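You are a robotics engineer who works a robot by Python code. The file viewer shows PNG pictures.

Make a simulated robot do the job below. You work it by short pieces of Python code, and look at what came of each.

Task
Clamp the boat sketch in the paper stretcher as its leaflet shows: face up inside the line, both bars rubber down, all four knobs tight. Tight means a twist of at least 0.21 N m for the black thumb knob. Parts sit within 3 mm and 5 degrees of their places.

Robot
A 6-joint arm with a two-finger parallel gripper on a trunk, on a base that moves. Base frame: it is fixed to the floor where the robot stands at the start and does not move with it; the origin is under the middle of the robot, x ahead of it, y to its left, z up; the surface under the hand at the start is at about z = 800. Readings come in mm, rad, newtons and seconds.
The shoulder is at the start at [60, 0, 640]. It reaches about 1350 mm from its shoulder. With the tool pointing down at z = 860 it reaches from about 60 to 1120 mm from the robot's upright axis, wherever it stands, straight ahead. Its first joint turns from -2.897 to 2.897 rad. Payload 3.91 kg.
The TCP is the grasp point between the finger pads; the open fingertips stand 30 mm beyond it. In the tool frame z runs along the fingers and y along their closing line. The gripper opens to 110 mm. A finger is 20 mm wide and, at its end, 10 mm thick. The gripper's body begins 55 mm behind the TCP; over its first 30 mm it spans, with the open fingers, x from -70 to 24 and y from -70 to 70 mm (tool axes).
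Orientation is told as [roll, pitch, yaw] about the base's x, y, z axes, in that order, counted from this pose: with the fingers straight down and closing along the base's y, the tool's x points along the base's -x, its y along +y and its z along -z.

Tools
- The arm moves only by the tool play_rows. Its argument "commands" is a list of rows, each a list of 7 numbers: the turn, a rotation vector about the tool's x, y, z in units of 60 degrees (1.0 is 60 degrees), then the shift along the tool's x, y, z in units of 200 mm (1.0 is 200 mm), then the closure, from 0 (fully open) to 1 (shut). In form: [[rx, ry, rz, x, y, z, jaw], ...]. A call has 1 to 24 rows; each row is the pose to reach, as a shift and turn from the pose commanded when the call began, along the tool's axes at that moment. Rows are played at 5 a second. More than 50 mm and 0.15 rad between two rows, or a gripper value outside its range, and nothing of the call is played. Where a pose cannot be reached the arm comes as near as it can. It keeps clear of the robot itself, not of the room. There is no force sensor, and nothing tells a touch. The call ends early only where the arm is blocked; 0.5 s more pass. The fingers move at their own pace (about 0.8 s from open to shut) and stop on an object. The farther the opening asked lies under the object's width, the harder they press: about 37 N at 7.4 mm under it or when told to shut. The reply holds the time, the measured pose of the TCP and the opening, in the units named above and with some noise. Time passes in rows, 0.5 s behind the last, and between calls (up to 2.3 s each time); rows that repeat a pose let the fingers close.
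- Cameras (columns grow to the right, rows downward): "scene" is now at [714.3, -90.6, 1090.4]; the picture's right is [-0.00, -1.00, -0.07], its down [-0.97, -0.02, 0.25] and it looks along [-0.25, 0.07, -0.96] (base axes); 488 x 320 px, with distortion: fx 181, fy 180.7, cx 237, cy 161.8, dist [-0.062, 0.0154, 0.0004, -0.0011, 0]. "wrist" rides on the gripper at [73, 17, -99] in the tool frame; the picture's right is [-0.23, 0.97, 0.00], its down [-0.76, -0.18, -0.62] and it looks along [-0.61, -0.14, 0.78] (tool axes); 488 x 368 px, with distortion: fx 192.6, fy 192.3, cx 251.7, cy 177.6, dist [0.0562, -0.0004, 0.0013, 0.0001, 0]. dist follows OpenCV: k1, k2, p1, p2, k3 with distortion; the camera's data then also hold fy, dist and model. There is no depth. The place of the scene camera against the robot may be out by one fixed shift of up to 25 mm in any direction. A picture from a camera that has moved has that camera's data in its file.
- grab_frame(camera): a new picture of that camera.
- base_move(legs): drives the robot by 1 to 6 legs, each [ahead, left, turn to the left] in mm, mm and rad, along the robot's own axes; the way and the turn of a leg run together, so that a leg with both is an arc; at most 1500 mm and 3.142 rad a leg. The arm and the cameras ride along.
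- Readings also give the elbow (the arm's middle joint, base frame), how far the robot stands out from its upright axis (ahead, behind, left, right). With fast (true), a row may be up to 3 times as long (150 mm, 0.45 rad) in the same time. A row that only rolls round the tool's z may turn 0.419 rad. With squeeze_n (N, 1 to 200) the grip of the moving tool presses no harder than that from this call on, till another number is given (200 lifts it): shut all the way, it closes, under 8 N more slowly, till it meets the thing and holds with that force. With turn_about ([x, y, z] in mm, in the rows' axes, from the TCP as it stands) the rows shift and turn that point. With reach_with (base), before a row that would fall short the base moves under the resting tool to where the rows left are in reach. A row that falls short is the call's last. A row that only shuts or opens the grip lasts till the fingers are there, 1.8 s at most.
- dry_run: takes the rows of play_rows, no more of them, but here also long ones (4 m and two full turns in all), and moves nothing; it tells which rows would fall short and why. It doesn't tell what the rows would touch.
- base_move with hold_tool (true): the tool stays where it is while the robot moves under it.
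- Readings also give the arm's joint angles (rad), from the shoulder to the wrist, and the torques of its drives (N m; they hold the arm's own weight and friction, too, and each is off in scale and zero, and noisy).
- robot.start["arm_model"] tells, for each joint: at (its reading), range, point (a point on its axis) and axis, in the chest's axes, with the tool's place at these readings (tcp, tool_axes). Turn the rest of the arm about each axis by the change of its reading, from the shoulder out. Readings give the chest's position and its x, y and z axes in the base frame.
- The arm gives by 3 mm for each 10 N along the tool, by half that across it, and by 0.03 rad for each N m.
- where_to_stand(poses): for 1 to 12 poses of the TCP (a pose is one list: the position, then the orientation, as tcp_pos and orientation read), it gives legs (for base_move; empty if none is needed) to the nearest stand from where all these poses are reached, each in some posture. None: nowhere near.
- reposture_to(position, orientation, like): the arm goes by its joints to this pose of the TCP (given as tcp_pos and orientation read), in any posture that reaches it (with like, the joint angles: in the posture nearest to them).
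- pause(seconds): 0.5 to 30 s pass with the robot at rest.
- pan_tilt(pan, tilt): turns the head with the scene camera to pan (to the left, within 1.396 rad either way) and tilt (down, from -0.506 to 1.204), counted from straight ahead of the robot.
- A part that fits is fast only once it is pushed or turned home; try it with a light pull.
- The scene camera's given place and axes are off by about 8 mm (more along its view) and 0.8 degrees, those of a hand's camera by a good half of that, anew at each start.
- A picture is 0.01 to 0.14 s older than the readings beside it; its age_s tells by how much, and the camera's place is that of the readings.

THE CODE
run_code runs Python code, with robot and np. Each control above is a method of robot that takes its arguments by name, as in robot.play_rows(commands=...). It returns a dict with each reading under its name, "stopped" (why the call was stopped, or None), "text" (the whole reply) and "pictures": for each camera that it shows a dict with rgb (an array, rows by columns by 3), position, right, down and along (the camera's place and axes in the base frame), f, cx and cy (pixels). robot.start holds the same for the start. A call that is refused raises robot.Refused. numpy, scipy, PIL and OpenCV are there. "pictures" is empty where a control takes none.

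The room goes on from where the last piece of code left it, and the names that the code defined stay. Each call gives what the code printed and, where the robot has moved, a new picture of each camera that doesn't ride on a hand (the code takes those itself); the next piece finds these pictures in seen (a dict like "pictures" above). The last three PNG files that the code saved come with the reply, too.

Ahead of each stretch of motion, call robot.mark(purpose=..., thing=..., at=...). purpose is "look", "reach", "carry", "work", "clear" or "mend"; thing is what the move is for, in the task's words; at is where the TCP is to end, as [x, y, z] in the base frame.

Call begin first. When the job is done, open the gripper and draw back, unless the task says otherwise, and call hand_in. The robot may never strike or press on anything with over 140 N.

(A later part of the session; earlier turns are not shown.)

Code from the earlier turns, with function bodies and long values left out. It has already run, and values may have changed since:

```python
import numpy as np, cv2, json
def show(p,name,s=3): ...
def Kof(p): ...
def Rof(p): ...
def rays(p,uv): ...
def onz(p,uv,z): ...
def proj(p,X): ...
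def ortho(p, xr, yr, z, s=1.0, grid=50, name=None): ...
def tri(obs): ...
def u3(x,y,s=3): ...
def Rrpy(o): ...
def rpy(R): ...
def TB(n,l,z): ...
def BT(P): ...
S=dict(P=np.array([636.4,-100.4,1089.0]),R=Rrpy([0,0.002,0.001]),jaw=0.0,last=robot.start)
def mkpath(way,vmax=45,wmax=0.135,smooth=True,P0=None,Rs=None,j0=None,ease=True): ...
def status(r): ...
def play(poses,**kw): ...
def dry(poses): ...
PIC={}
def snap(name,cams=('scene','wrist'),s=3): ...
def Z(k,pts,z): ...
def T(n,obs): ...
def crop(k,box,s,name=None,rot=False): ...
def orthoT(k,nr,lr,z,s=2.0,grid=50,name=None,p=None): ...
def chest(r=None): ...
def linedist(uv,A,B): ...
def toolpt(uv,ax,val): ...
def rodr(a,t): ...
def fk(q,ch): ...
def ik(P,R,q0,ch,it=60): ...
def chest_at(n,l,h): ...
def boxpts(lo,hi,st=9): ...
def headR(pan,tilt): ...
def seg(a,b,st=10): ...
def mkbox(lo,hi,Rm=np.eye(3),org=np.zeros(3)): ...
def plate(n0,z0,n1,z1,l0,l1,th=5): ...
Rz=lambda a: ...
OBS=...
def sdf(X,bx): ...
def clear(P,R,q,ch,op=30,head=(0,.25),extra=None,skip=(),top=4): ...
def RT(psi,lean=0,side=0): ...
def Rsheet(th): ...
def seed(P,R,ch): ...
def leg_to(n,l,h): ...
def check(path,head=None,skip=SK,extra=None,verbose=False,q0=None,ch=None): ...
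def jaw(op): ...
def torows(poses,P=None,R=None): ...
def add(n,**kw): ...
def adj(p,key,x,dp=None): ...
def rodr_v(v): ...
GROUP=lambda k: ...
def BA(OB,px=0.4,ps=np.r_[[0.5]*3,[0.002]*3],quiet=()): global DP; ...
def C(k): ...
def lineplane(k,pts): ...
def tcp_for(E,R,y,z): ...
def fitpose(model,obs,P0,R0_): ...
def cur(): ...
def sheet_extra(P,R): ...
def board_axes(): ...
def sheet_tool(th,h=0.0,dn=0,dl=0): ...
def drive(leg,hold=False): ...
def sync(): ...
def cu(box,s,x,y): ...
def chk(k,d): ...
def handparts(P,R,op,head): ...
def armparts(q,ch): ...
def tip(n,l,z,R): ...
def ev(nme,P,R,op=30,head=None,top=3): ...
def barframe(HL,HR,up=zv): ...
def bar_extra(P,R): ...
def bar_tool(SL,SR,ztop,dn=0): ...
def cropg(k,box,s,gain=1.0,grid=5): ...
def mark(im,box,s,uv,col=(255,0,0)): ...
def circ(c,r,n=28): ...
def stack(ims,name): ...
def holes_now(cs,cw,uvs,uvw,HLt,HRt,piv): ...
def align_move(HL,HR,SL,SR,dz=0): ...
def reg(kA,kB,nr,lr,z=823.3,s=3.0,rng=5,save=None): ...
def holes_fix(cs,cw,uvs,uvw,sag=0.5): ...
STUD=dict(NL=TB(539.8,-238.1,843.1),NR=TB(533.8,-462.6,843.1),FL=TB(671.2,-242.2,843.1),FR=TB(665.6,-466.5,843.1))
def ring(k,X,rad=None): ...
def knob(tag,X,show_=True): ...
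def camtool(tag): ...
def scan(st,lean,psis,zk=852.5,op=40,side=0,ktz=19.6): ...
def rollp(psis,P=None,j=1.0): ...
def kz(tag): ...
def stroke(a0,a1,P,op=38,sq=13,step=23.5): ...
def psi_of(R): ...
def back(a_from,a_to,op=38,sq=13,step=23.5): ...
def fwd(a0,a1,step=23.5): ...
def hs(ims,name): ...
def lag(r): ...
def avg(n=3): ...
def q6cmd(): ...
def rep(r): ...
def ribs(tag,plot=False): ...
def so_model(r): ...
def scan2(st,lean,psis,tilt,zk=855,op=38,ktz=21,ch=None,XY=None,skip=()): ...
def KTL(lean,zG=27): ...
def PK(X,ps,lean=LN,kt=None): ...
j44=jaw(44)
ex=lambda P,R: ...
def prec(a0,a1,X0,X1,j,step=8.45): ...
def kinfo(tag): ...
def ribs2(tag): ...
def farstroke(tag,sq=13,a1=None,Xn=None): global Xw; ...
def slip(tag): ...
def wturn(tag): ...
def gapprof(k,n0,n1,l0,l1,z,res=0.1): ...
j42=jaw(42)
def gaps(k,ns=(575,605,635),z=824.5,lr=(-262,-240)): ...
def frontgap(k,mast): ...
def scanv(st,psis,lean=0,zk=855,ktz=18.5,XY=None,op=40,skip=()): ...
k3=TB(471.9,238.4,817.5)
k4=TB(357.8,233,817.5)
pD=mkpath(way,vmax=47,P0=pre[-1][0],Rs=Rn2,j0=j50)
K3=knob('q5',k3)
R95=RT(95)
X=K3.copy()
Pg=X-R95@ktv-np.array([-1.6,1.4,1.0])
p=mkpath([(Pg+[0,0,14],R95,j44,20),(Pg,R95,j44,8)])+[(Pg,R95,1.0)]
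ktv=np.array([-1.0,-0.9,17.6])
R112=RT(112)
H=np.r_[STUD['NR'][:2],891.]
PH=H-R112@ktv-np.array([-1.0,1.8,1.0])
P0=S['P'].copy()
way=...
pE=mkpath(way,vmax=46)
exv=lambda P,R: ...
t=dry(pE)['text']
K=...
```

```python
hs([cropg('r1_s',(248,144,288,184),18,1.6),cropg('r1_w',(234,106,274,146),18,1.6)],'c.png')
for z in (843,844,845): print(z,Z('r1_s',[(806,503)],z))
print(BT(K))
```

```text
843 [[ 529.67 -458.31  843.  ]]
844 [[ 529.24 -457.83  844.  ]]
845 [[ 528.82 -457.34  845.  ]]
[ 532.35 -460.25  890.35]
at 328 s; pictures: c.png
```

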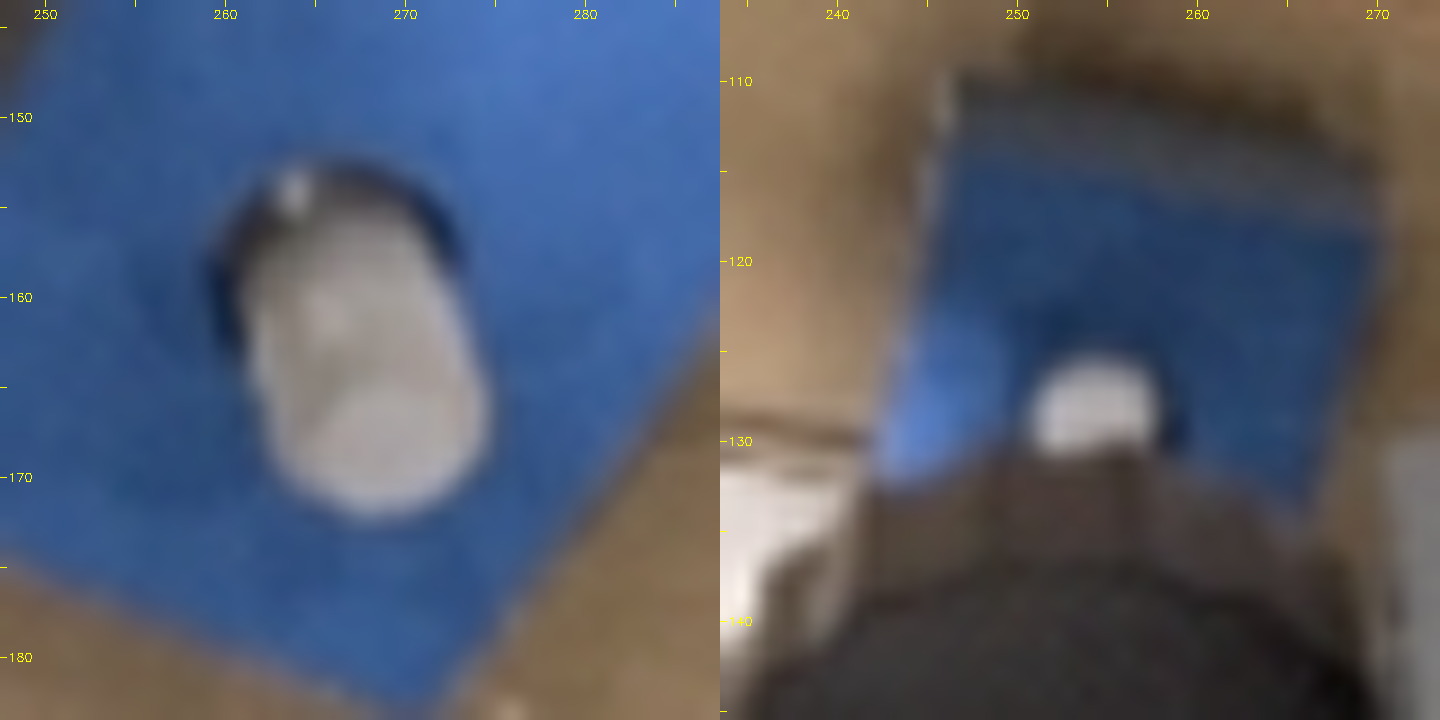

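```python
SR=T('NR',dict(r1_s=(269.2*3+1,168.0*3+1),r1_w=(254.6*3+1,132.0*3+1))); print(BT(SR)-BT(K))
Pm,Rm=cur(); d=np.r_[SR[:2],865.0]-K; tgt=Pm+d
P1=S['P']+d
play(mkpath([(P1+[0,0,10],R112,1.0,14),(P1,R112,1.0,7)]))
snap('r2',s=0); K=knob('r2',cur()[0]+cur()[1]@ktv)
print('tcp err',cur()[0]-tgt,'knob-stud',K-SR, proj(C('r2_s'),np.r_[SR[:2],837.]))
hs([cropg('r2_s',(200,150,380,320),4,1.6),cropg('r2_w',(220,105,285,175),11,1.8)],'c.png')
```

```text
NR nlz [ 529.95 -456.99  845.44] [0.8, 0.8]
[ -2.39   3.26 -44.91]
t 329.0 tcp [688.2, -125.0, 883.5] ori [-0.005, -0.006, 2.492] open 28.7 | meas-cmd [-1.1  1.1  1.2] [8. 2. 3.] mrad | stopped None
   q [0.812, 0.04, 0.0, 1.874, 0.007, 1.229, -2.801] tau [0.84, -27.86, -0.51, -18.69, 0.04, 0.32, -0.08]
r2 ring px [295.8  262.17] 22.7 [252.45 156.85] 13.0 nlz [ 529.71 -456.37  864.46] [1.0, 1.0] in tool [-0.95 -1.39 19.06]
tcp err [-1.68  0.71  0.35] knob-stud [-0.53  0.41 19.02] [[279.41 200.03]]
at 329 s; pictures: scene, c.png
```

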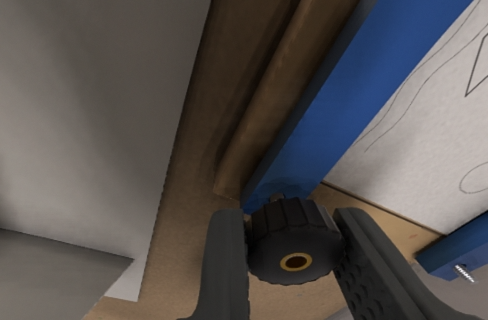

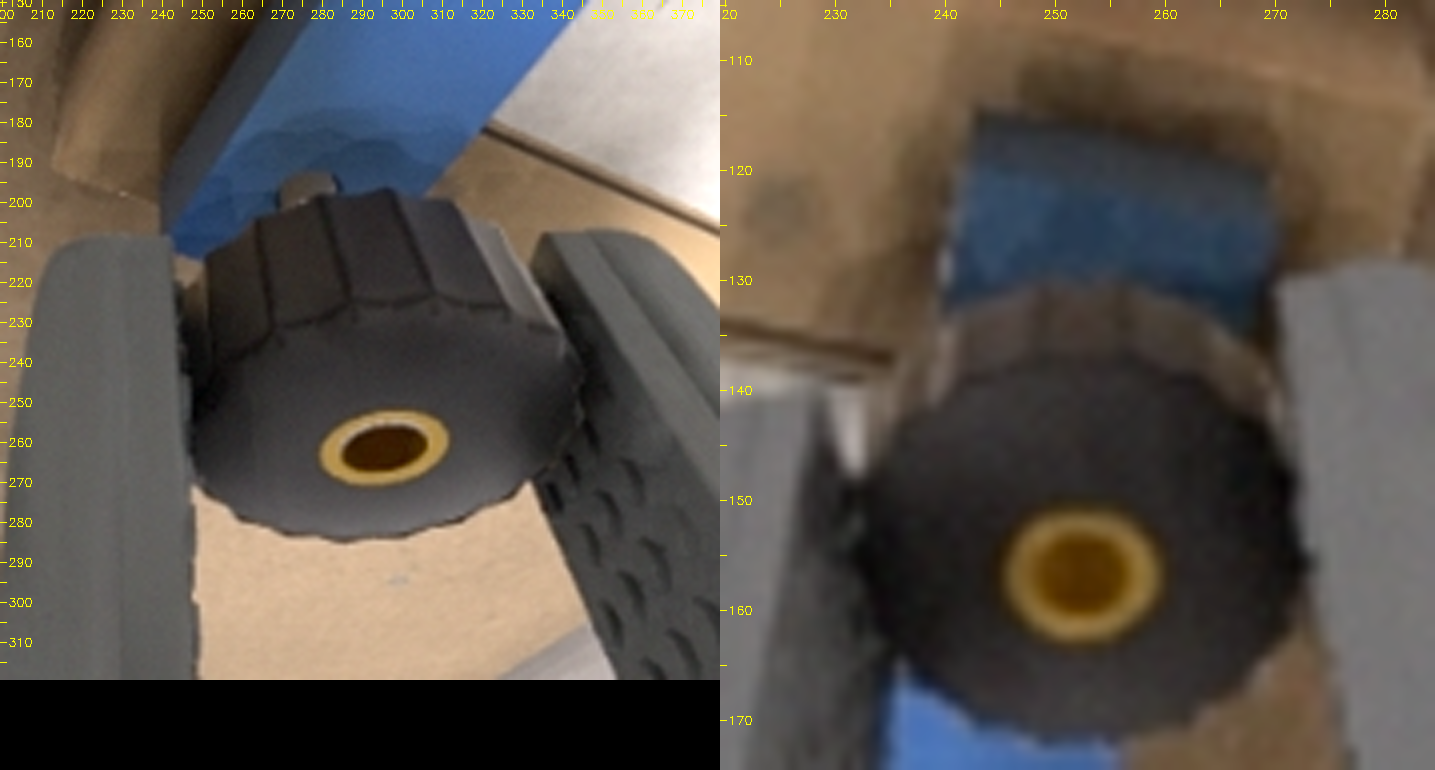

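```python
def axisoff(k,ringpx,foot,dz):
    c=C(k); Pm=np.array(PIC[k]['reading']['tcp_pos']); 
    A=onz(c,[np.array(ringpx)],dz[0])[0]; B=onz(c,[np.array(foot)],dz[1])[0]; return np.round(BT(B)-BT(A),2)
print('r2',axisoff('r2_s',(295.8,262.2),(277.0,199.3),(865,837.5)))
hs([cropg('r2_s',(255,180,305,220),14,2.0),cropg('kE_s',(250,195,300,235),14,2.0)],'c.png')
```

```text
r2 [  0.51  -0.83 -27.5 ]
at 329 s; pictures: c.png
```

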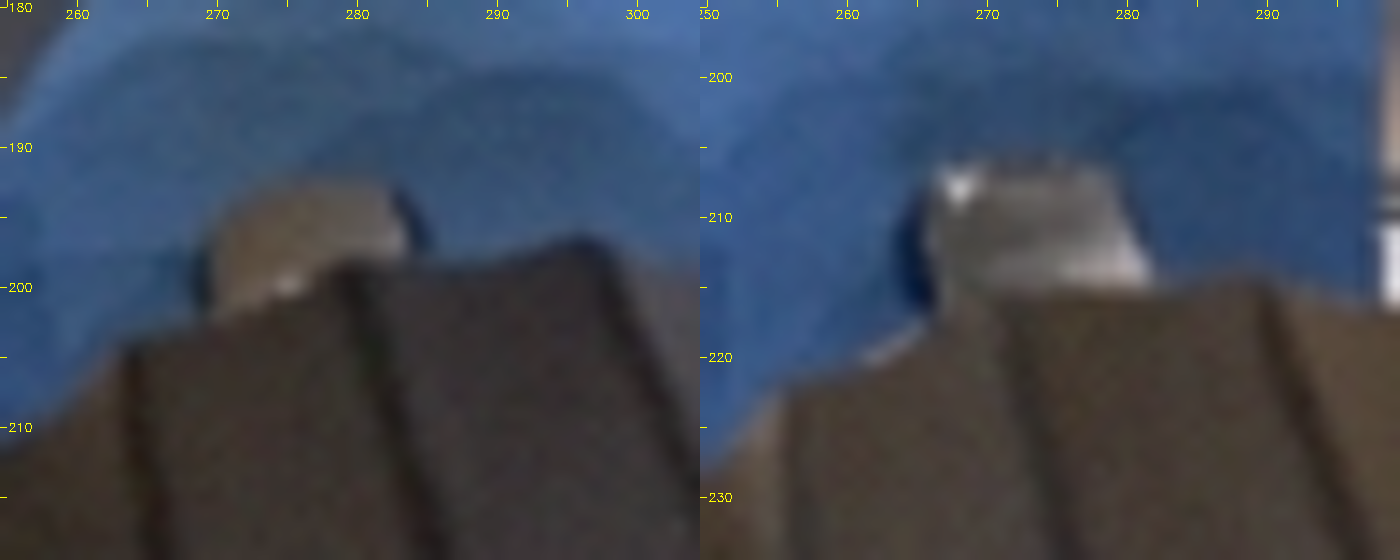

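```python
P1=S['P']+TB(0.6,-0.9,0); P1[2]=873.5
play(mkpath([(P1+[0,0,5],R112,1.0),(P1,R112,1.0)],vmax=3.2))
snap('r3',s=0); K=knob('r3',cur()[0]+cur()[1]@ktv); print(BT(cur()[0]+cur()[1]@ktv), BT(SR))
hs([cropg('r3_s',(200,150,380,320),4,1.6),cropg('r3_w',(220,105,285,175),11,1.8)],'c.png')
```

```text
t 329.8 tcp [689.1, -126.3, 876.4] ori [-0.005, -0.004, 2.492] open 28.8 | meas-cmd [-1.2  0.3  2.9] [6. 0. 3.] mrad | stopped None
   q [0.812, 0.044, 0.0, 1.881, 0.005, 1.216, -2.801] tau [0.77, -23.65, 0.3, -15.54, 0.15, 0.89, -0.1]
r3 ring px [295.81 261.97] 23.3 [252.45 156.89] 12.9 nlz [ 530.74 -458.01  858.28] [0.9, 0.9] in tool [-0.58 -2.22 18.14]
[ 529.36 -458.13  858.81] [ 529.95 -456.99  845.44]
at 330 s; pictures: scene, c.png
```

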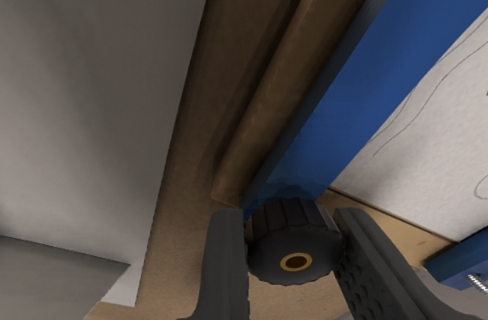

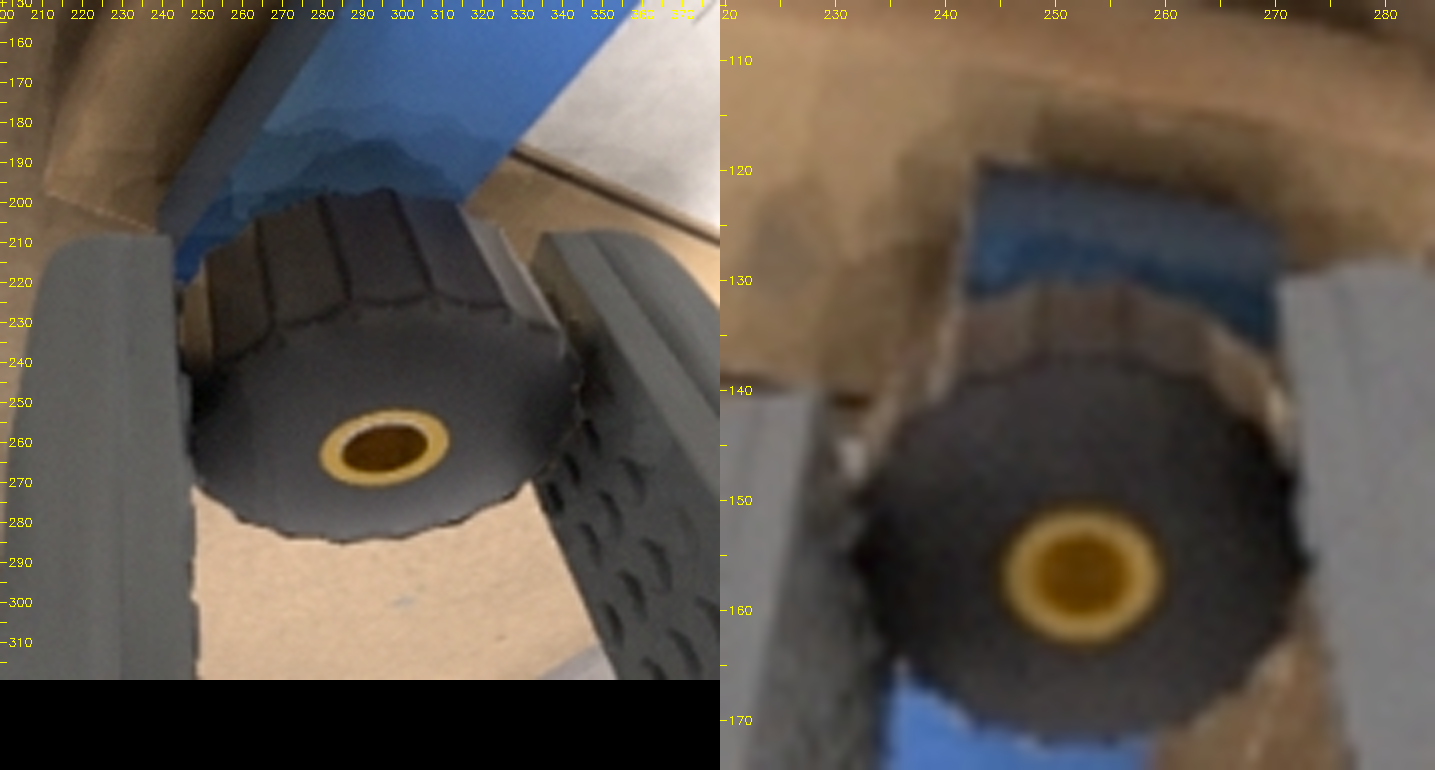

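```python
robot.mark(purpose='work',thing='thumb knob (front right)',at=[float(x) for x in cur()[0]])
e=np.array([-1.3,0,0]); Xe=S['P']+R112@e; B0,B1=112,-136
p=[(Xe-RT(a)@e+[0,0,-0.5*(B0-a)/248],RT(a),1.0) for a in np.linspace(B0,B1,12)[1:]]
check(p,skip=[('finger',o) for o in ('bar1','board','table','sNR')])
try: r=play(p)
except robot.Refused as ex_:
    print('refused',ex_); r=play([(S['P'].copy(),R,1.0) for _,R,_ in p])
rep(r); snap('r4',s=2); K=knob('r4',cur()[0]+cur()[1]@ktv); print(ribs('r3'),ribs('r4'))
```

```text
rows 11 worst [((12, 3), ('wcam', 'leaf1')), ((17, 4), ('fore', 'leaf1')), ((21, 10), ('head', 'leaf1')), ((23, 4), ('wrist', 'leaf1')), ((47, 1), ('flange', 'leaf1')), ((48, 2), ('body', 'leaf1')), ((49, 0), ('head', 'bar1'))] q end [ 0.8   0.05  1.88 -0.    1.21  1.54]
t 332.7 tcp [688.4, -124.3, 877.4] ori [0.0, -0.001, -1.836] open 28.8 | meas-cmd [-1.2  0.3  4.4] [-1.  0.  4.] mrad | stopped None
   q [0.808, 0.044, 0.0, 1.883, 0.0, 1.213, 1.532] tau [-1.76, -24.38, 0.02, -16.61, 0.55, 0.3, -0.09]
   psi -136 tau6 0.01 lag -3.6 dq6 -7.7 open 28.8
r4 ring px [233.08 285.6 ] 17.6 [252.39 157.1 ] 12.9 nlz [ 529.16 -457.39  857.55] [0.9, 0.9] in tool [-0.03 -0.08 19.85]
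(np.float64(9.100787994867748), np.float64(18.779899831775396), np.float64(1.2479337509052129)) (np.float64(9.35024947907664), np.float64(11.394168901592465), np.float64(1.71570668710034))
at 333 s; pictures: scene, scene.png, wrist.png
```

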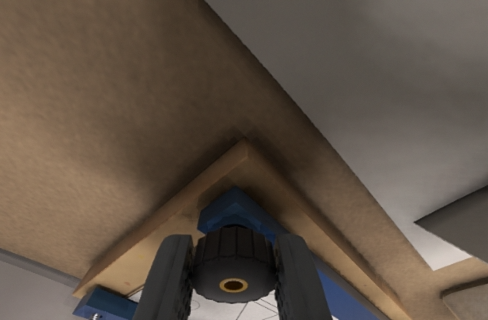

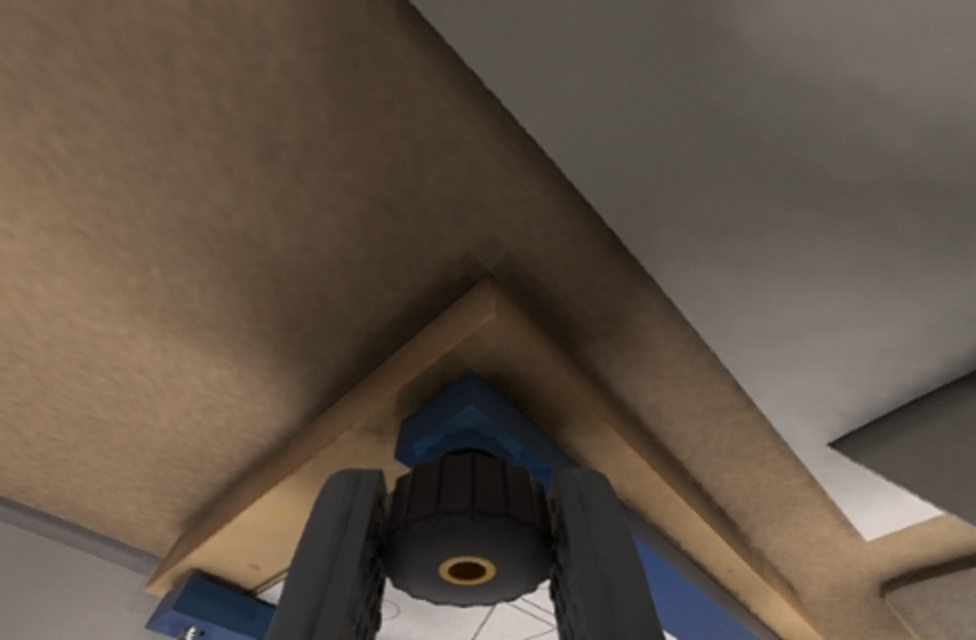

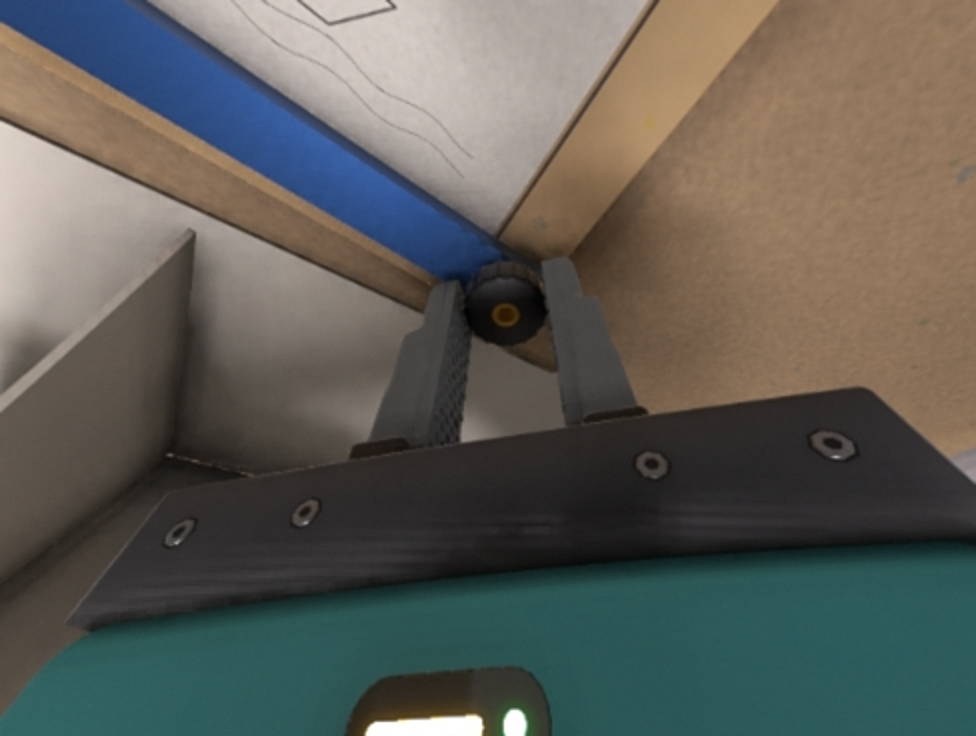

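```python
PR=np.array([689.2,-126.4,872.4]); j38=jaw(38)
def nearstroke(tag,P,b0,b1,sq=13,n=11,end=None):
    a=psi_of(S['R']); P0=S['P'].copy(); nb=int(np.ceil(abs(b0-a)/23.5))
    p=[(P0,S['R'],j38)]+[(P0+(P-P0)*min(1,(i+1)/4),RT(x),j38) for i,x in enumerate(np.linspace(a,b0,nb+1)[1:])]+[(P,RT(b0),1.0)]
    nf=int(np.ceil(abs(b0-b1)/23.5)); p+=[(P,RT(x),1.0) for x in np.linspace(b0,b1,nf+1)[1:]]
    r=play(p,squeeze_n=sq); rep(r); snap(tag,s=0)
    try: Y=knob(tag,cur()[0]+cur()[1]@np.array([0.3,-1,17.]),show_=False); print('    knob',np.round(BT(Y),1),'ribs',np.round(ribs(tag),1))
    except Exception as ex_: print(ex_)
    return r
NR_=1
for i in range(4):
    NR_+=1; r=nearstroke('s%d'%NR_,PR,B0,B1)
    if r['stopped'] or r['joint torques'][-1]>0.2: break
hs([cropg('s%d_s'%k,(185,170,285,320),4,1.8) for k in range(2,NR_+1)],'c.png'); show(PIC['s%d_w'%NR_],'wrist.png',2)
```

```text
t 339.5 tcp [688.1, -124.9, 871.3] ori [0.002, 0.006, -1.842] open 28.2 | meas-cmd [-1.1  1.5 -1.1] [ 5. -4. -2.] mrad | stopped None
   q [0.812, 0.044, 0.0, 1.89, 0.005, 1.203, 1.531] tau [2.62, -29.42, 0.55, -19.96, -0.63, 0.06, -0.07]
   psi -136 tau6 0.03 lag 2.4 dq6 -4.6 open 28.2
    knob [ 529.9 -457.3  856.6] ribs [0.4 2.  1.5]
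t 346.3 tcp [687.8, -125.1, 871.6] ori [0.002, 0.007, -1.843] open 28.3 | meas-cmd [-1.4  1.3 -0.8] [ 6. -4. -3.] mrad | stopped None
   q [0.813, 0.044, 0.0, 1.89, 0.009, 1.204, 1.531] tau [3.75, -28.86, -0.3, -20.82, -0.94, 0.12, -0.22]
   psi -136 tau6 -0.12 lag 3.4 dq6 -4.4 open 28.3
    knob [ 529.5 -457.   855.8] ribs [14.3 15.7  1.8]
t 353.1 tcp [687.8, -124.9, 871.8] ori [0.003, 0.002, -1.841] open 28.9 | meas-cmd [-1.4  1.5 -0.6] [ 1. -3. -1.] mrad | stopped None
   q [0.812, 0.042, 0.0, 1.892, 0.003, 1.203, 1.531] tau [1.99, -28.78, 0.34, -20.21, -0.51, 0.08, -0.08]
   psi -136 tau6 0.02 lag 1.4 dq6 -4.7 open 28.9
    knob [ 528.8 -457.5  855.6] ribs [5.3 7.3 1.6]
t 359.9 tcp [688.1, -124.5, 870.8] ori [0.002, 0.004, -1.843] open 28.8 | meas-cmd [-1.1  1.9 -1.6] [ 3. -3. -3.] mrad | stopped None
   q [0.812, 0.042, 0.0, 1.892, 0.007, 1.201, 1.531] tau [2.17, -31.71, 0.0, -21.36, -0.52, 0.37, -0.01]
   psi -136 tau6 0.09 lag 3.4 dq6 -4.8 open 28.8
    knob [ 529.  -456.7  854.7] ribs [17.3 19.1  1.6]
at 360 s; pictures: scene, c.png, wrist.png
```

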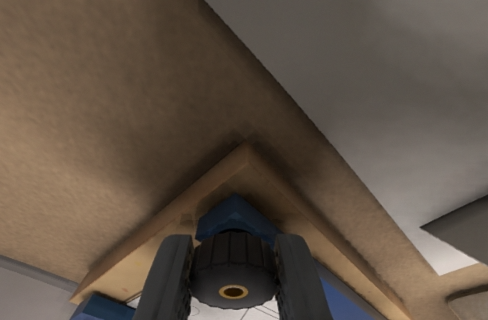

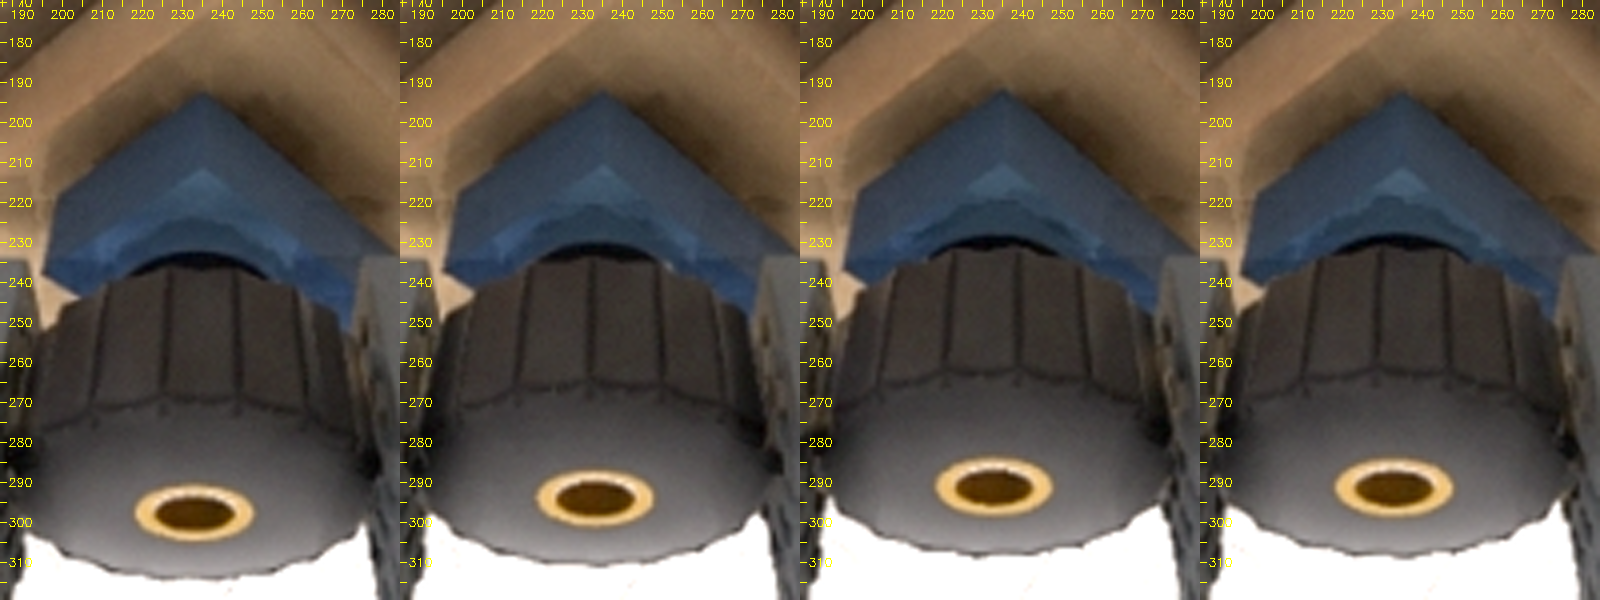

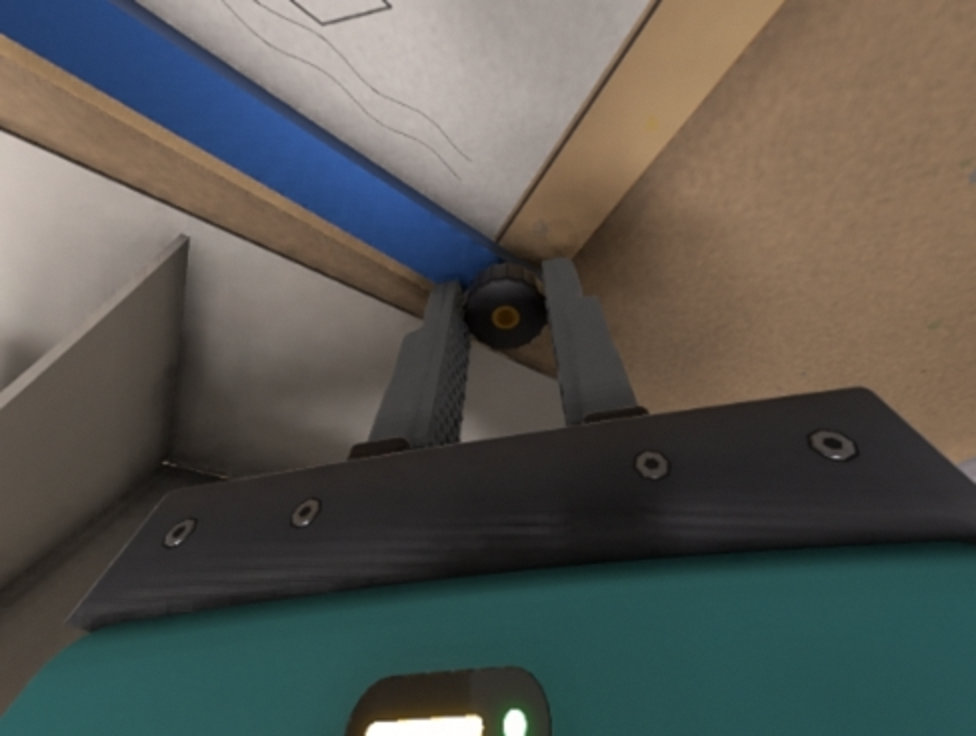

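```python
PR[2]=873.4
NR_+=1; r=nearstroke('s%d'%NR_,PR,B0,2,sq=16); prev=ribs('s%d'%NR_); a=2; cnt=0
print('expected world if free',(19.1-110)%20)
for a1 in (-68,-136):
    r=play([(PR,RT(x),1.0) for x in np.linspace(a,a1,5)[1:]]); rep(r); cnt+=1; tg='s%dc%d'%(NR_,cnt); snap(tg,s=0); rb=ribs(tg)
    dw=(rb[1]-prev[1]+10)%20-10; dh=(rb[0]-prev[0]+10)%20-10; print('   ',np.round(rb,1),'world',round(dw,1),'slip',round(dh,1)); prev=rb; a=a1
    if abs(dh)>4 or r['joint torques'][-1]>0.15: break
show(PIC[tg+'_w'],'wrist.png',2)
```

```text
t 365.3 tcp [688.3, -124.9, 871.8] ori [0.003, 0.0, 0.564] open 28.2 | meas-cmd [-0.9  1.5 -1.6] [ 3.  2. -5.] mrad | stopped None
   q [0.812, 0.044, 0.0, 1.888, 0.005, 1.206, -0.876] tau [2.11, -29.75, -0.07, -19.48, -0.14, 0.39, -0.15]
   psi 2 tau6 -0.05 lag 5.0 dq6 -3.1 open 28.2
    knob [ 530.  -458.5  854.7] ribs [9.2 8.9 1.3]
expected world if free 9.099999999999994
t 366.6 tcp [688.2, -125.3, 871.6] ori [0.004, -0.002, -0.65] open 28.2 | meas-cmd [-1.   1.1 -1.8] [ 2. -4.  3.] mrad | stopped None
   q [0.812, 0.042, 0.0, 1.89, 0.003, 1.203, 0.342] tau [0.44, -31.31, -0.07, -18.84, 0.28, 0.92, -0.03]
   psi -68 tau6 0.07 lag -2.8 dq6 -7.2 open 28.2
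    [ 7.9 17.9  0.8] world 9.0 slip -1.3
t 368.5 tcp [687.0, -125.3, 872.5] ori [0.002, 0.0, -1.839] open 28.2 | meas-cmd [-2.2  1.1 -0.9] [-1. -2.  1.] mrad | stopped None
   q [0.812, 0.042, 0.0, 1.892, 0.002, 1.204, 1.529] tau [1.29, -28.98, 0.3, -20.39, 0.06, 0.07, 0.0]
   psi -136 tau6 0.10 lag -0.6 dq6 -7.1 open 28.2
    [ 9.6 11.2  1.4] world -6.6 slip 1.7
at 369 s; pictures: scene, wrist.png
```

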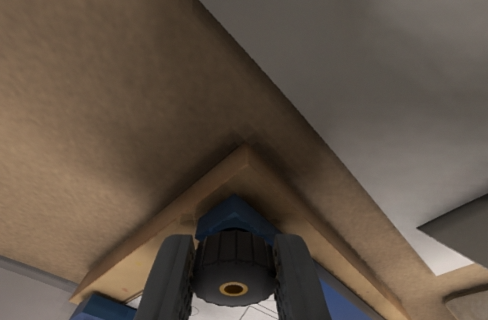

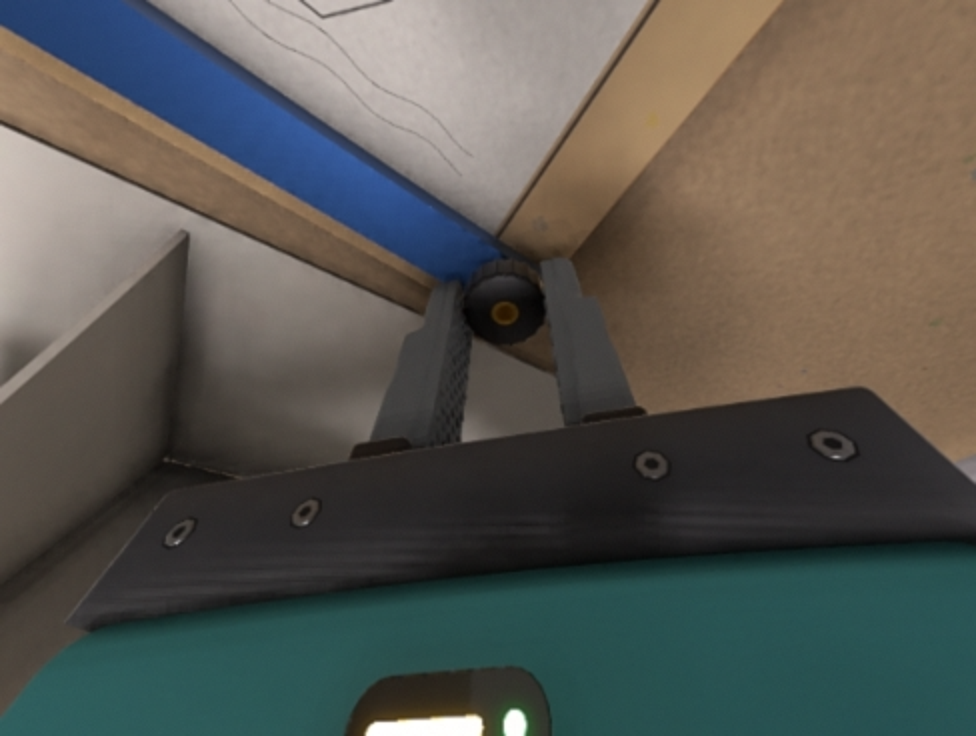

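```python
prev=rb; NR_+=1; r=nearstroke('s%d'%NR_,PR,B0,42,sq=18); rb=ribs('s%d'%NR_); a=42; cnt=0; tg='s%d'%NR_
dw=(rb[1]-prev[1]+10)%20-10; print('world',round(dw,1),'(free: +-10)'); prev=rb
if abs(dw)>7 and r['joint torques'][-1]<0.12:
    for a1 in (-8,-58,-108):
        r=play([(PR,RT(x),1.0) for x in np.linspace(a,a1,4)[1:]]); rep(r); cnt+=1; tg='s%dc%d'%(NR_,cnt); snap(tg,s=0); rb=ribs(tg)
        dw=(rb[1]-prev[1]+10)%20-10; dh=(rb[0]-prev[0]+10)%20-10; print('   ',np.round(rb,1),'world',round(dw,1),'slip',round(dh,1)); prev=rb; a=a1
        if abs(dh)>3.5 or r['joint torques'][-1]>0.12: break
show(PIC[tg+'_w'],'wrist.png',2); show(PIC[tg+'_s'],'scene.png',2)
```

```text
t 373.7 tcp [687.0, -125.2, 873.4] ori [0.004, 0.001, 1.267] open 28.8 | meas-cmd [-2.2  1.2  0. ] [ 0.  4. -0.] mrad | stopped None
   q [0.812, 0.044, 0.0, 1.887, -0.002, 1.211, -1.574] tau [-0.53, -27.18, -0.34, -19.94, 0.71, -0.9, 0.13]
   psi 42 tau6 0.23 lag 0.1 dq6 -3.7 open 28.8
    knob [ 530.  -457.5  854.9] ribs [3.8 3.9 1.8]
world -7.3 (free: +-10)
at 374 s; pictures: scene, wrist.png, scene.png
```

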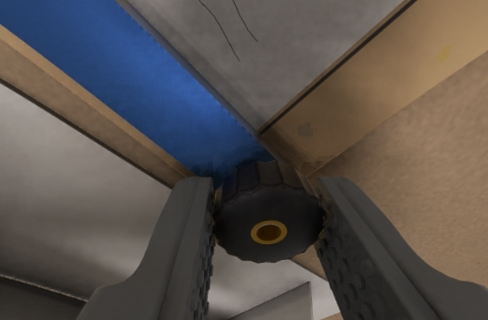

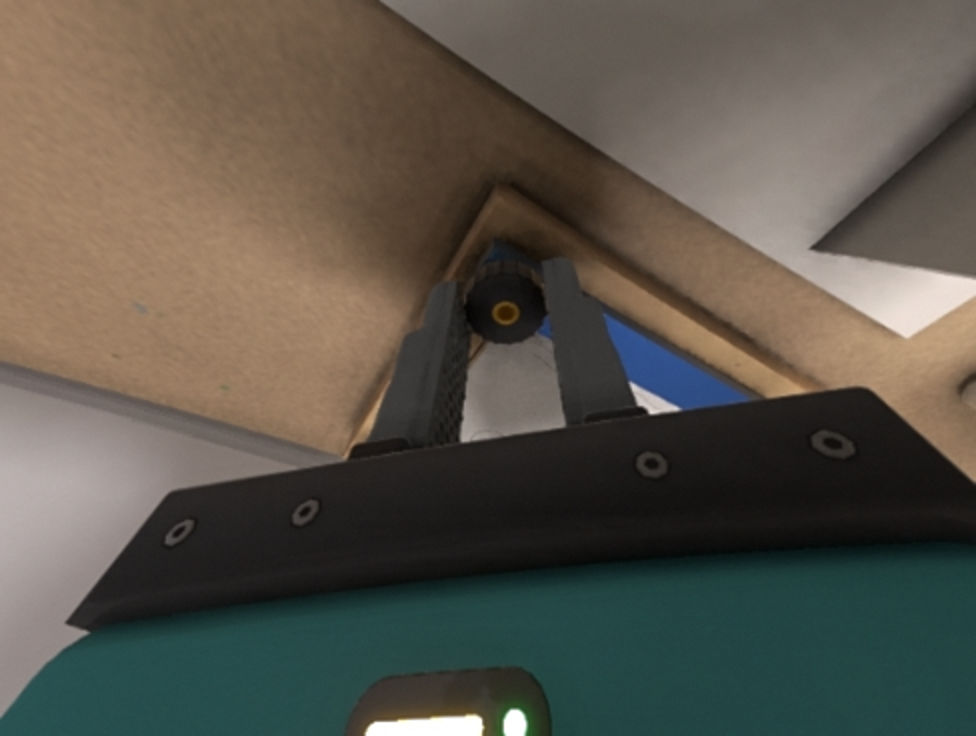

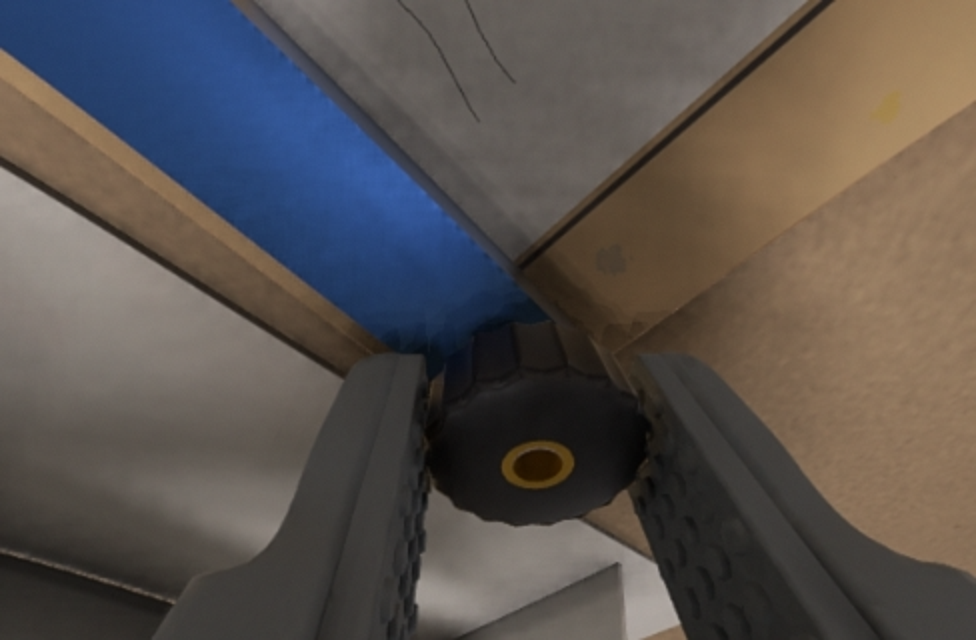

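```python
def tighten(tagp,a,posef,ribf,step=9,nmax=8,amin=-130,tq=0.40):
    prev=ribf(tagp); out=[]
    for i in range(nmax):
        if a-step<amin: print('range end'); break
        r=play([posef(a-step*s) for s in (0.38,0.72,0.93,1.0)],squeeze_n=200); a-=step; tg=tagp+'t%d'%i; snap(tg,s=0); rb=ribf(tg)
        dw=(rb[1]-prev[1]+15)%20-15; prev=rb; tau=r['joint torques'][-1]+0.09; dq=(r['joint angles'][-1]-q6cmd())*1000
        print('   >> psi %.0f tau6 %.2f lag %.1f dq6 %.1f knob turned %.1f open %.1f'%(a,tau,lag(r),dq,-dw,r['opening']))
        if r['stopped'] or tau>tq: break
    return tg,a
tg,a=tighten(tg,42,lambda x:(PR,RT(x),1.0),ribs,nmax=6)
show(PIC[tg+'_w'],'wrist.png',2)
```

```text
t 374.7 tcp [686.8, -125.4, 873.3] ori [0.004, -0.003, 1.121] open 28.3 | meas-cmd [-2.4  1.  -0.1] [ 4.  2. 11.] mrad | stopped None
   q [0.813, 0.044, 0.0, 1.887, 0.002, 1.213, -1.429] tau [1.33, -25.81, 0.26, -20.66, 0.42, -1.0, 0.0]
   >> psi 33 tau6 0.09 lag -11.0 dq6 -15.4 knob turned 0.8 open 28.3
t 376.0 tcp [687.0, -125.0, 873.4] ori [0.005, -0.002, 0.962] open 27.5 | meas-cmd [-2.2  1.4  0. ] [5. 3. 9.] mrad | stopped None
   q [0.813, 0.044, 0.0, 1.887, 0.007, 1.211, -1.274] tau [0.19, -27.31, 0.3, -18.42, 0.39, -0.21, 0.25]
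   >> psi 24 tau6 0.34 lag -9.1 dq6 -17.6 knob turned 3.6 open 27.5
t 377.2 tcp [687.1, -124.9, 873.4] ori [0.006, -0.002, 0.807] open 27.5 | meas-cmd [-2.1  1.5  0. ] [ 6.  3. 11.] mrad | stopped None
   q [0.812, 0.044, 0.0, 1.887, 0.003, 1.211, -1.115] tau [0.06, -26.93, 0.26, -19.07, 0.84, -0.08, 0.28]
   >> psi 15 tau6 0.37 lag -11.1 dq6 -15.9 knob turned 8.0 open 27.5
t 378.4 tcp [687.1, -124.8, 873.3] ori [0.004, -0.001, 0.648] open 27.5 | meas-cmd [-2.1  1.6 -0.1] [4. 2. 9.] mrad | stopped None
   q [0.812, 0.044, 0.0, 1.887, 0.005, 1.211, -0.958] tau [1.28, -25.44, -0.22, -20.62, 0.26, -0.87, 0.24]
   >> psi 6 tau6 0.33 lag -9.2 dq6 -15.6 knob turned 8.5 open 27.5
t 379.4 tcp [687.1, -124.9, 873.3] ori [0.007, -0.002, 0.5] open 27.7 | meas-cmd [-2.1  1.5 -0.1] [ 7.  2. 18.] mrad | stopped None
   q [0.813, 0.044, 0.0, 1.887, 0.009, 1.211, -0.813] tau [2.92, -27.3, -0.58, -19.32, -0.02, -0.25, 0.2]
   >> psi -3 tau6 0.29 lag -18.3 dq6 -27.2 knob turned 8.5 open 27.7
t 380.6 tcp [687.3, -124.7, 873.3] ori [0.005, 0.005, 0.336] open 27.7 | meas-cmd [-1.9  1.7 -0.1] [ 3.  6. 11.] mrad | stopped None
   q [0.812, 0.045, 0.0, 1.885, 0.002, 1.215, -0.646] tau [1.21, -26.41, -0.15, -20.51, 0.32, -1.11, 0.23]
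   >> psi -12 tau6 0.32 lag -11.4 dq6 -17.7 knob turned 8.9 open 27.7
at 381 s; pictures: scene, wrist.png
```

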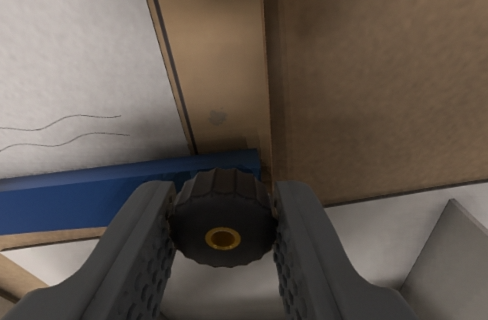

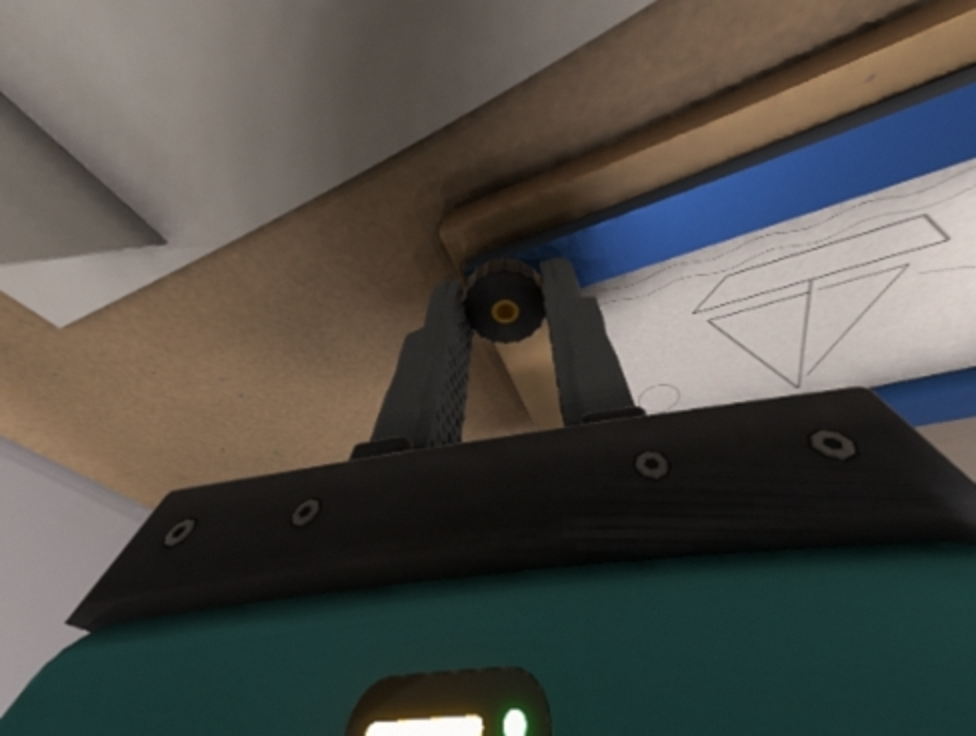

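```python
hs([orthoT('s5_w',(500,640),(-500,-360),824.5,s=5,grid=50),orthoT(tg+'_s',(500,640),(-500,-360),824.5,s=5,grid=50)],'c.png')
def edgeang(k,ls,n0,n1,z=824.3):
    c=C(k); g=PIC[k]['rgb'].astype(np.float32); out=[]
    for l in ls:
        ns=np.arange(n0,n1,0.05); u=proj(c,np.array([TB(n,l,z) for n in ns])).astype(np.float32); p=cv2.remap(g,u[None,:,0],u[None,:,1],cv2.INTER_CUBIC)[0]
        b=cv2.GaussianBlur((p[:,0]-p[:,2])[None],(0,0),6)[0]; out.append(ns[20+np.argmin(np.gradient(b)[20:-20])])
    return np.round(out,1), np.degrees(np.polyfit(ls,out,1)[0])
print(edgeang(tg+'_w',[-410,-380,-350,-320],515,540), edgeang('s7_w',[-405,-380,-360],515,540))
```

```text
(array([526.3, 528.4, 530.5, 532.6]), np.float64(4.010704565912126)) (array([527.2, 528.6, 530.1]), np.float64(3.611512659469133))
at 381 s; pictures: c.png
```

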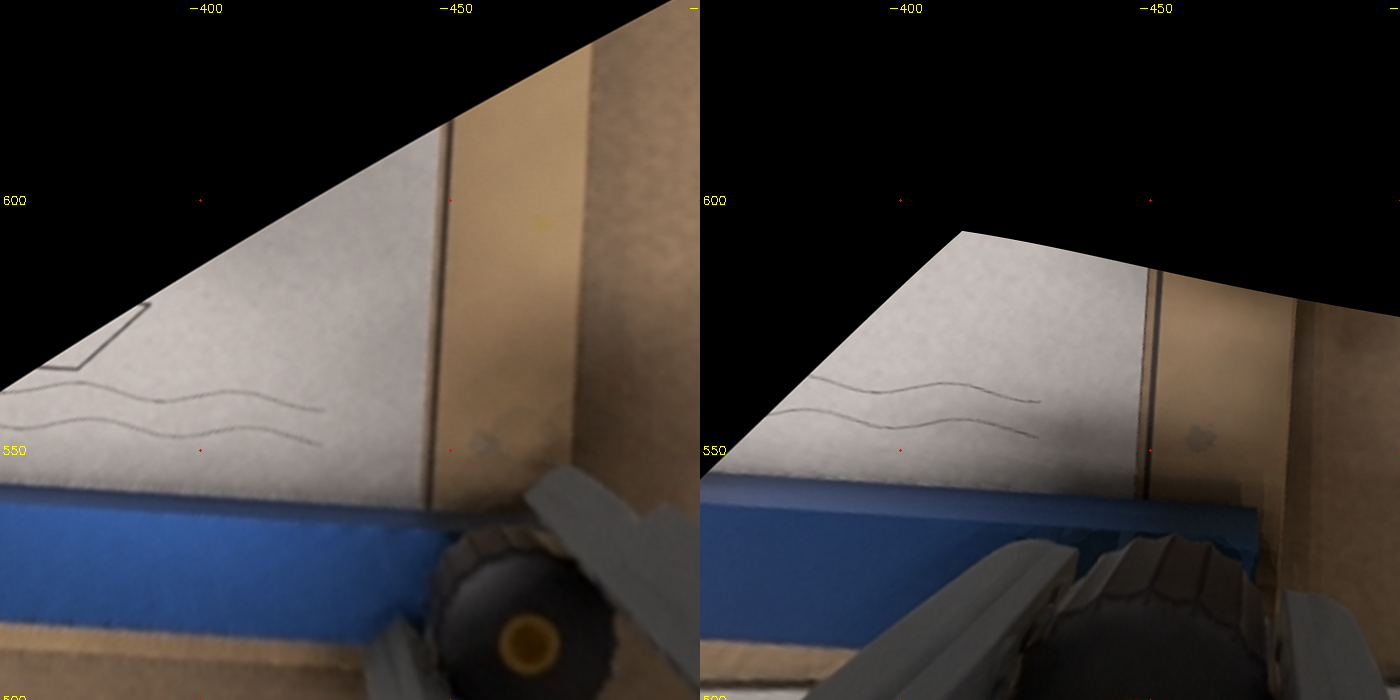

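```python
tg,a=tighten(tg,a,lambda x:(PR,RT(x),1.0),ribs,step=13,nmax=2,tq=0.45)
print(edgeang(tg+'_w',[-440,-425,-410,-395],512,535)); show(PIC[tg+'_w'],'wrist.png',2)
```

```text
t 381.9 tcp [687.4, -124.7, 873.3] ori [0.006, 0.003, 0.109] open 27.8 | meas-cmd [-1.8  1.7 -0.1] [ 6.  4. 11.] mrad | stopped None
   q [0.813, 0.044, 0.0, 1.887, 0.005, 1.213, -0.421] tau [2.89, -29.06, 0.19, -20.13, -0.03, -0.13, 0.21]
   >> psi -25 tau6 0.30 lag -11.3 dq6 -19.3 knob turned 12.0 open 27.8
t 383.1 tcp [687.5, -124.8, 873.3] ori [0.004, 0.002, -0.112] open 27.8 | meas-cmd [-1.7  1.6 -0.1] [ 4.  2. 17.] mrad | stopped None
   q [0.813, 0.044, 0.0, 1.887, 0.005, 1.211, -0.199] tau [2.77, -29.04, 0.21, -19.82, 0.06, 0.0, 0.29]
   >> psi -38 tau6 0.38 lag -17.2 dq6 -24.2 knob turned 12.0 open 27.8
(array([521.6, 522.4, 523.5, 524.4]), np.float64(3.571436922978894))
at 383 s; pictures: scene, wrist.png
```

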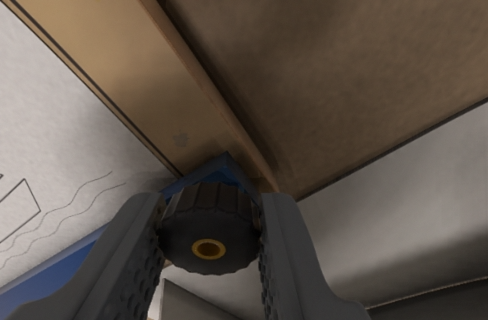

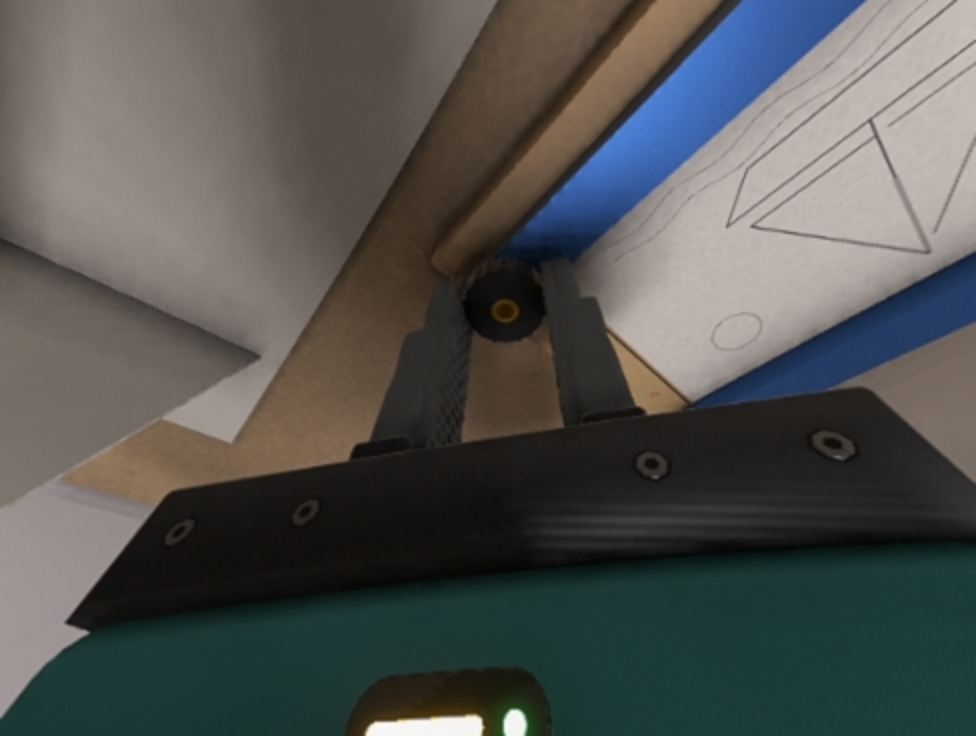

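```python
OBS['kNR']=mkbox([-15,-15,-16],[15,15,0],org=[529.5,-457.3,854.5])
P0=S['P'].copy(); R0_=S['R']; PN=np.array([587.3,72.2,873.0])
way=[(P0+[0,0,26],RT(-30),j42,14),(TB(552,-370,912),RT(15),j42),(TB(548,-275,910),RT(58),j42),(PN+[0,0,30],RT(78),j42)]
pF=[(P0,R0_,j42)]+mkpath(way,wmax=0.147,j0=j42)
check(pF[3:])
robot.mark(purpose='reach',thing='thumb knob (front left)',at=[float(x) for x in PN])
play(pF); snap('t0',s=2); KNL=knob('t0',np.r_[586.2,73.5,855.]); print(KNL,KNL-cur()[1]@np.array([0.4,-1.2,0]))
```

```text
rows 13 worst [((9, 1), ('wcam', 'leaf1')), ((17, 12), ('finger', 'kNL')), ((18, 0), ('finger', 'kNR')), ((26, 12), ('finger', 'fount')), ((31, 12), ('head', 'cup')), ((32, 0), ('finger', 'sNR')), ((33, 12), ('finger', 'sNL'))] q end [ 0.47 -0.18  2.06 -0.    1.26 -1.86]
t 387.1 tcp [586.0, 72.5, 903.2] ori [-0.004, -0.006, 1.9] open 42.0 | meas-cmd [-1.3  0.3  0.2] [ 7. -2.  5.] mrad | stopped None
   q [0.473, -0.187, 0.0, 2.065, 0.007, 1.26, -1.871] tau [0.49, -14.29, 0.31, -19.94, 0.05, 0.46, -0.14]
t0 ring px [270.62 179.72] 21.1 [253.61 137.17] 10.4 nlz [ 542.51 -234.1   855.45] [0.4, 0.4] in tool [-1.71 -0.63 47.77]
[586.13  74.66 855.45] [584.87  74.65 855.44]
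at 387 s; pictures: scene, scene.png, wrist.png
```

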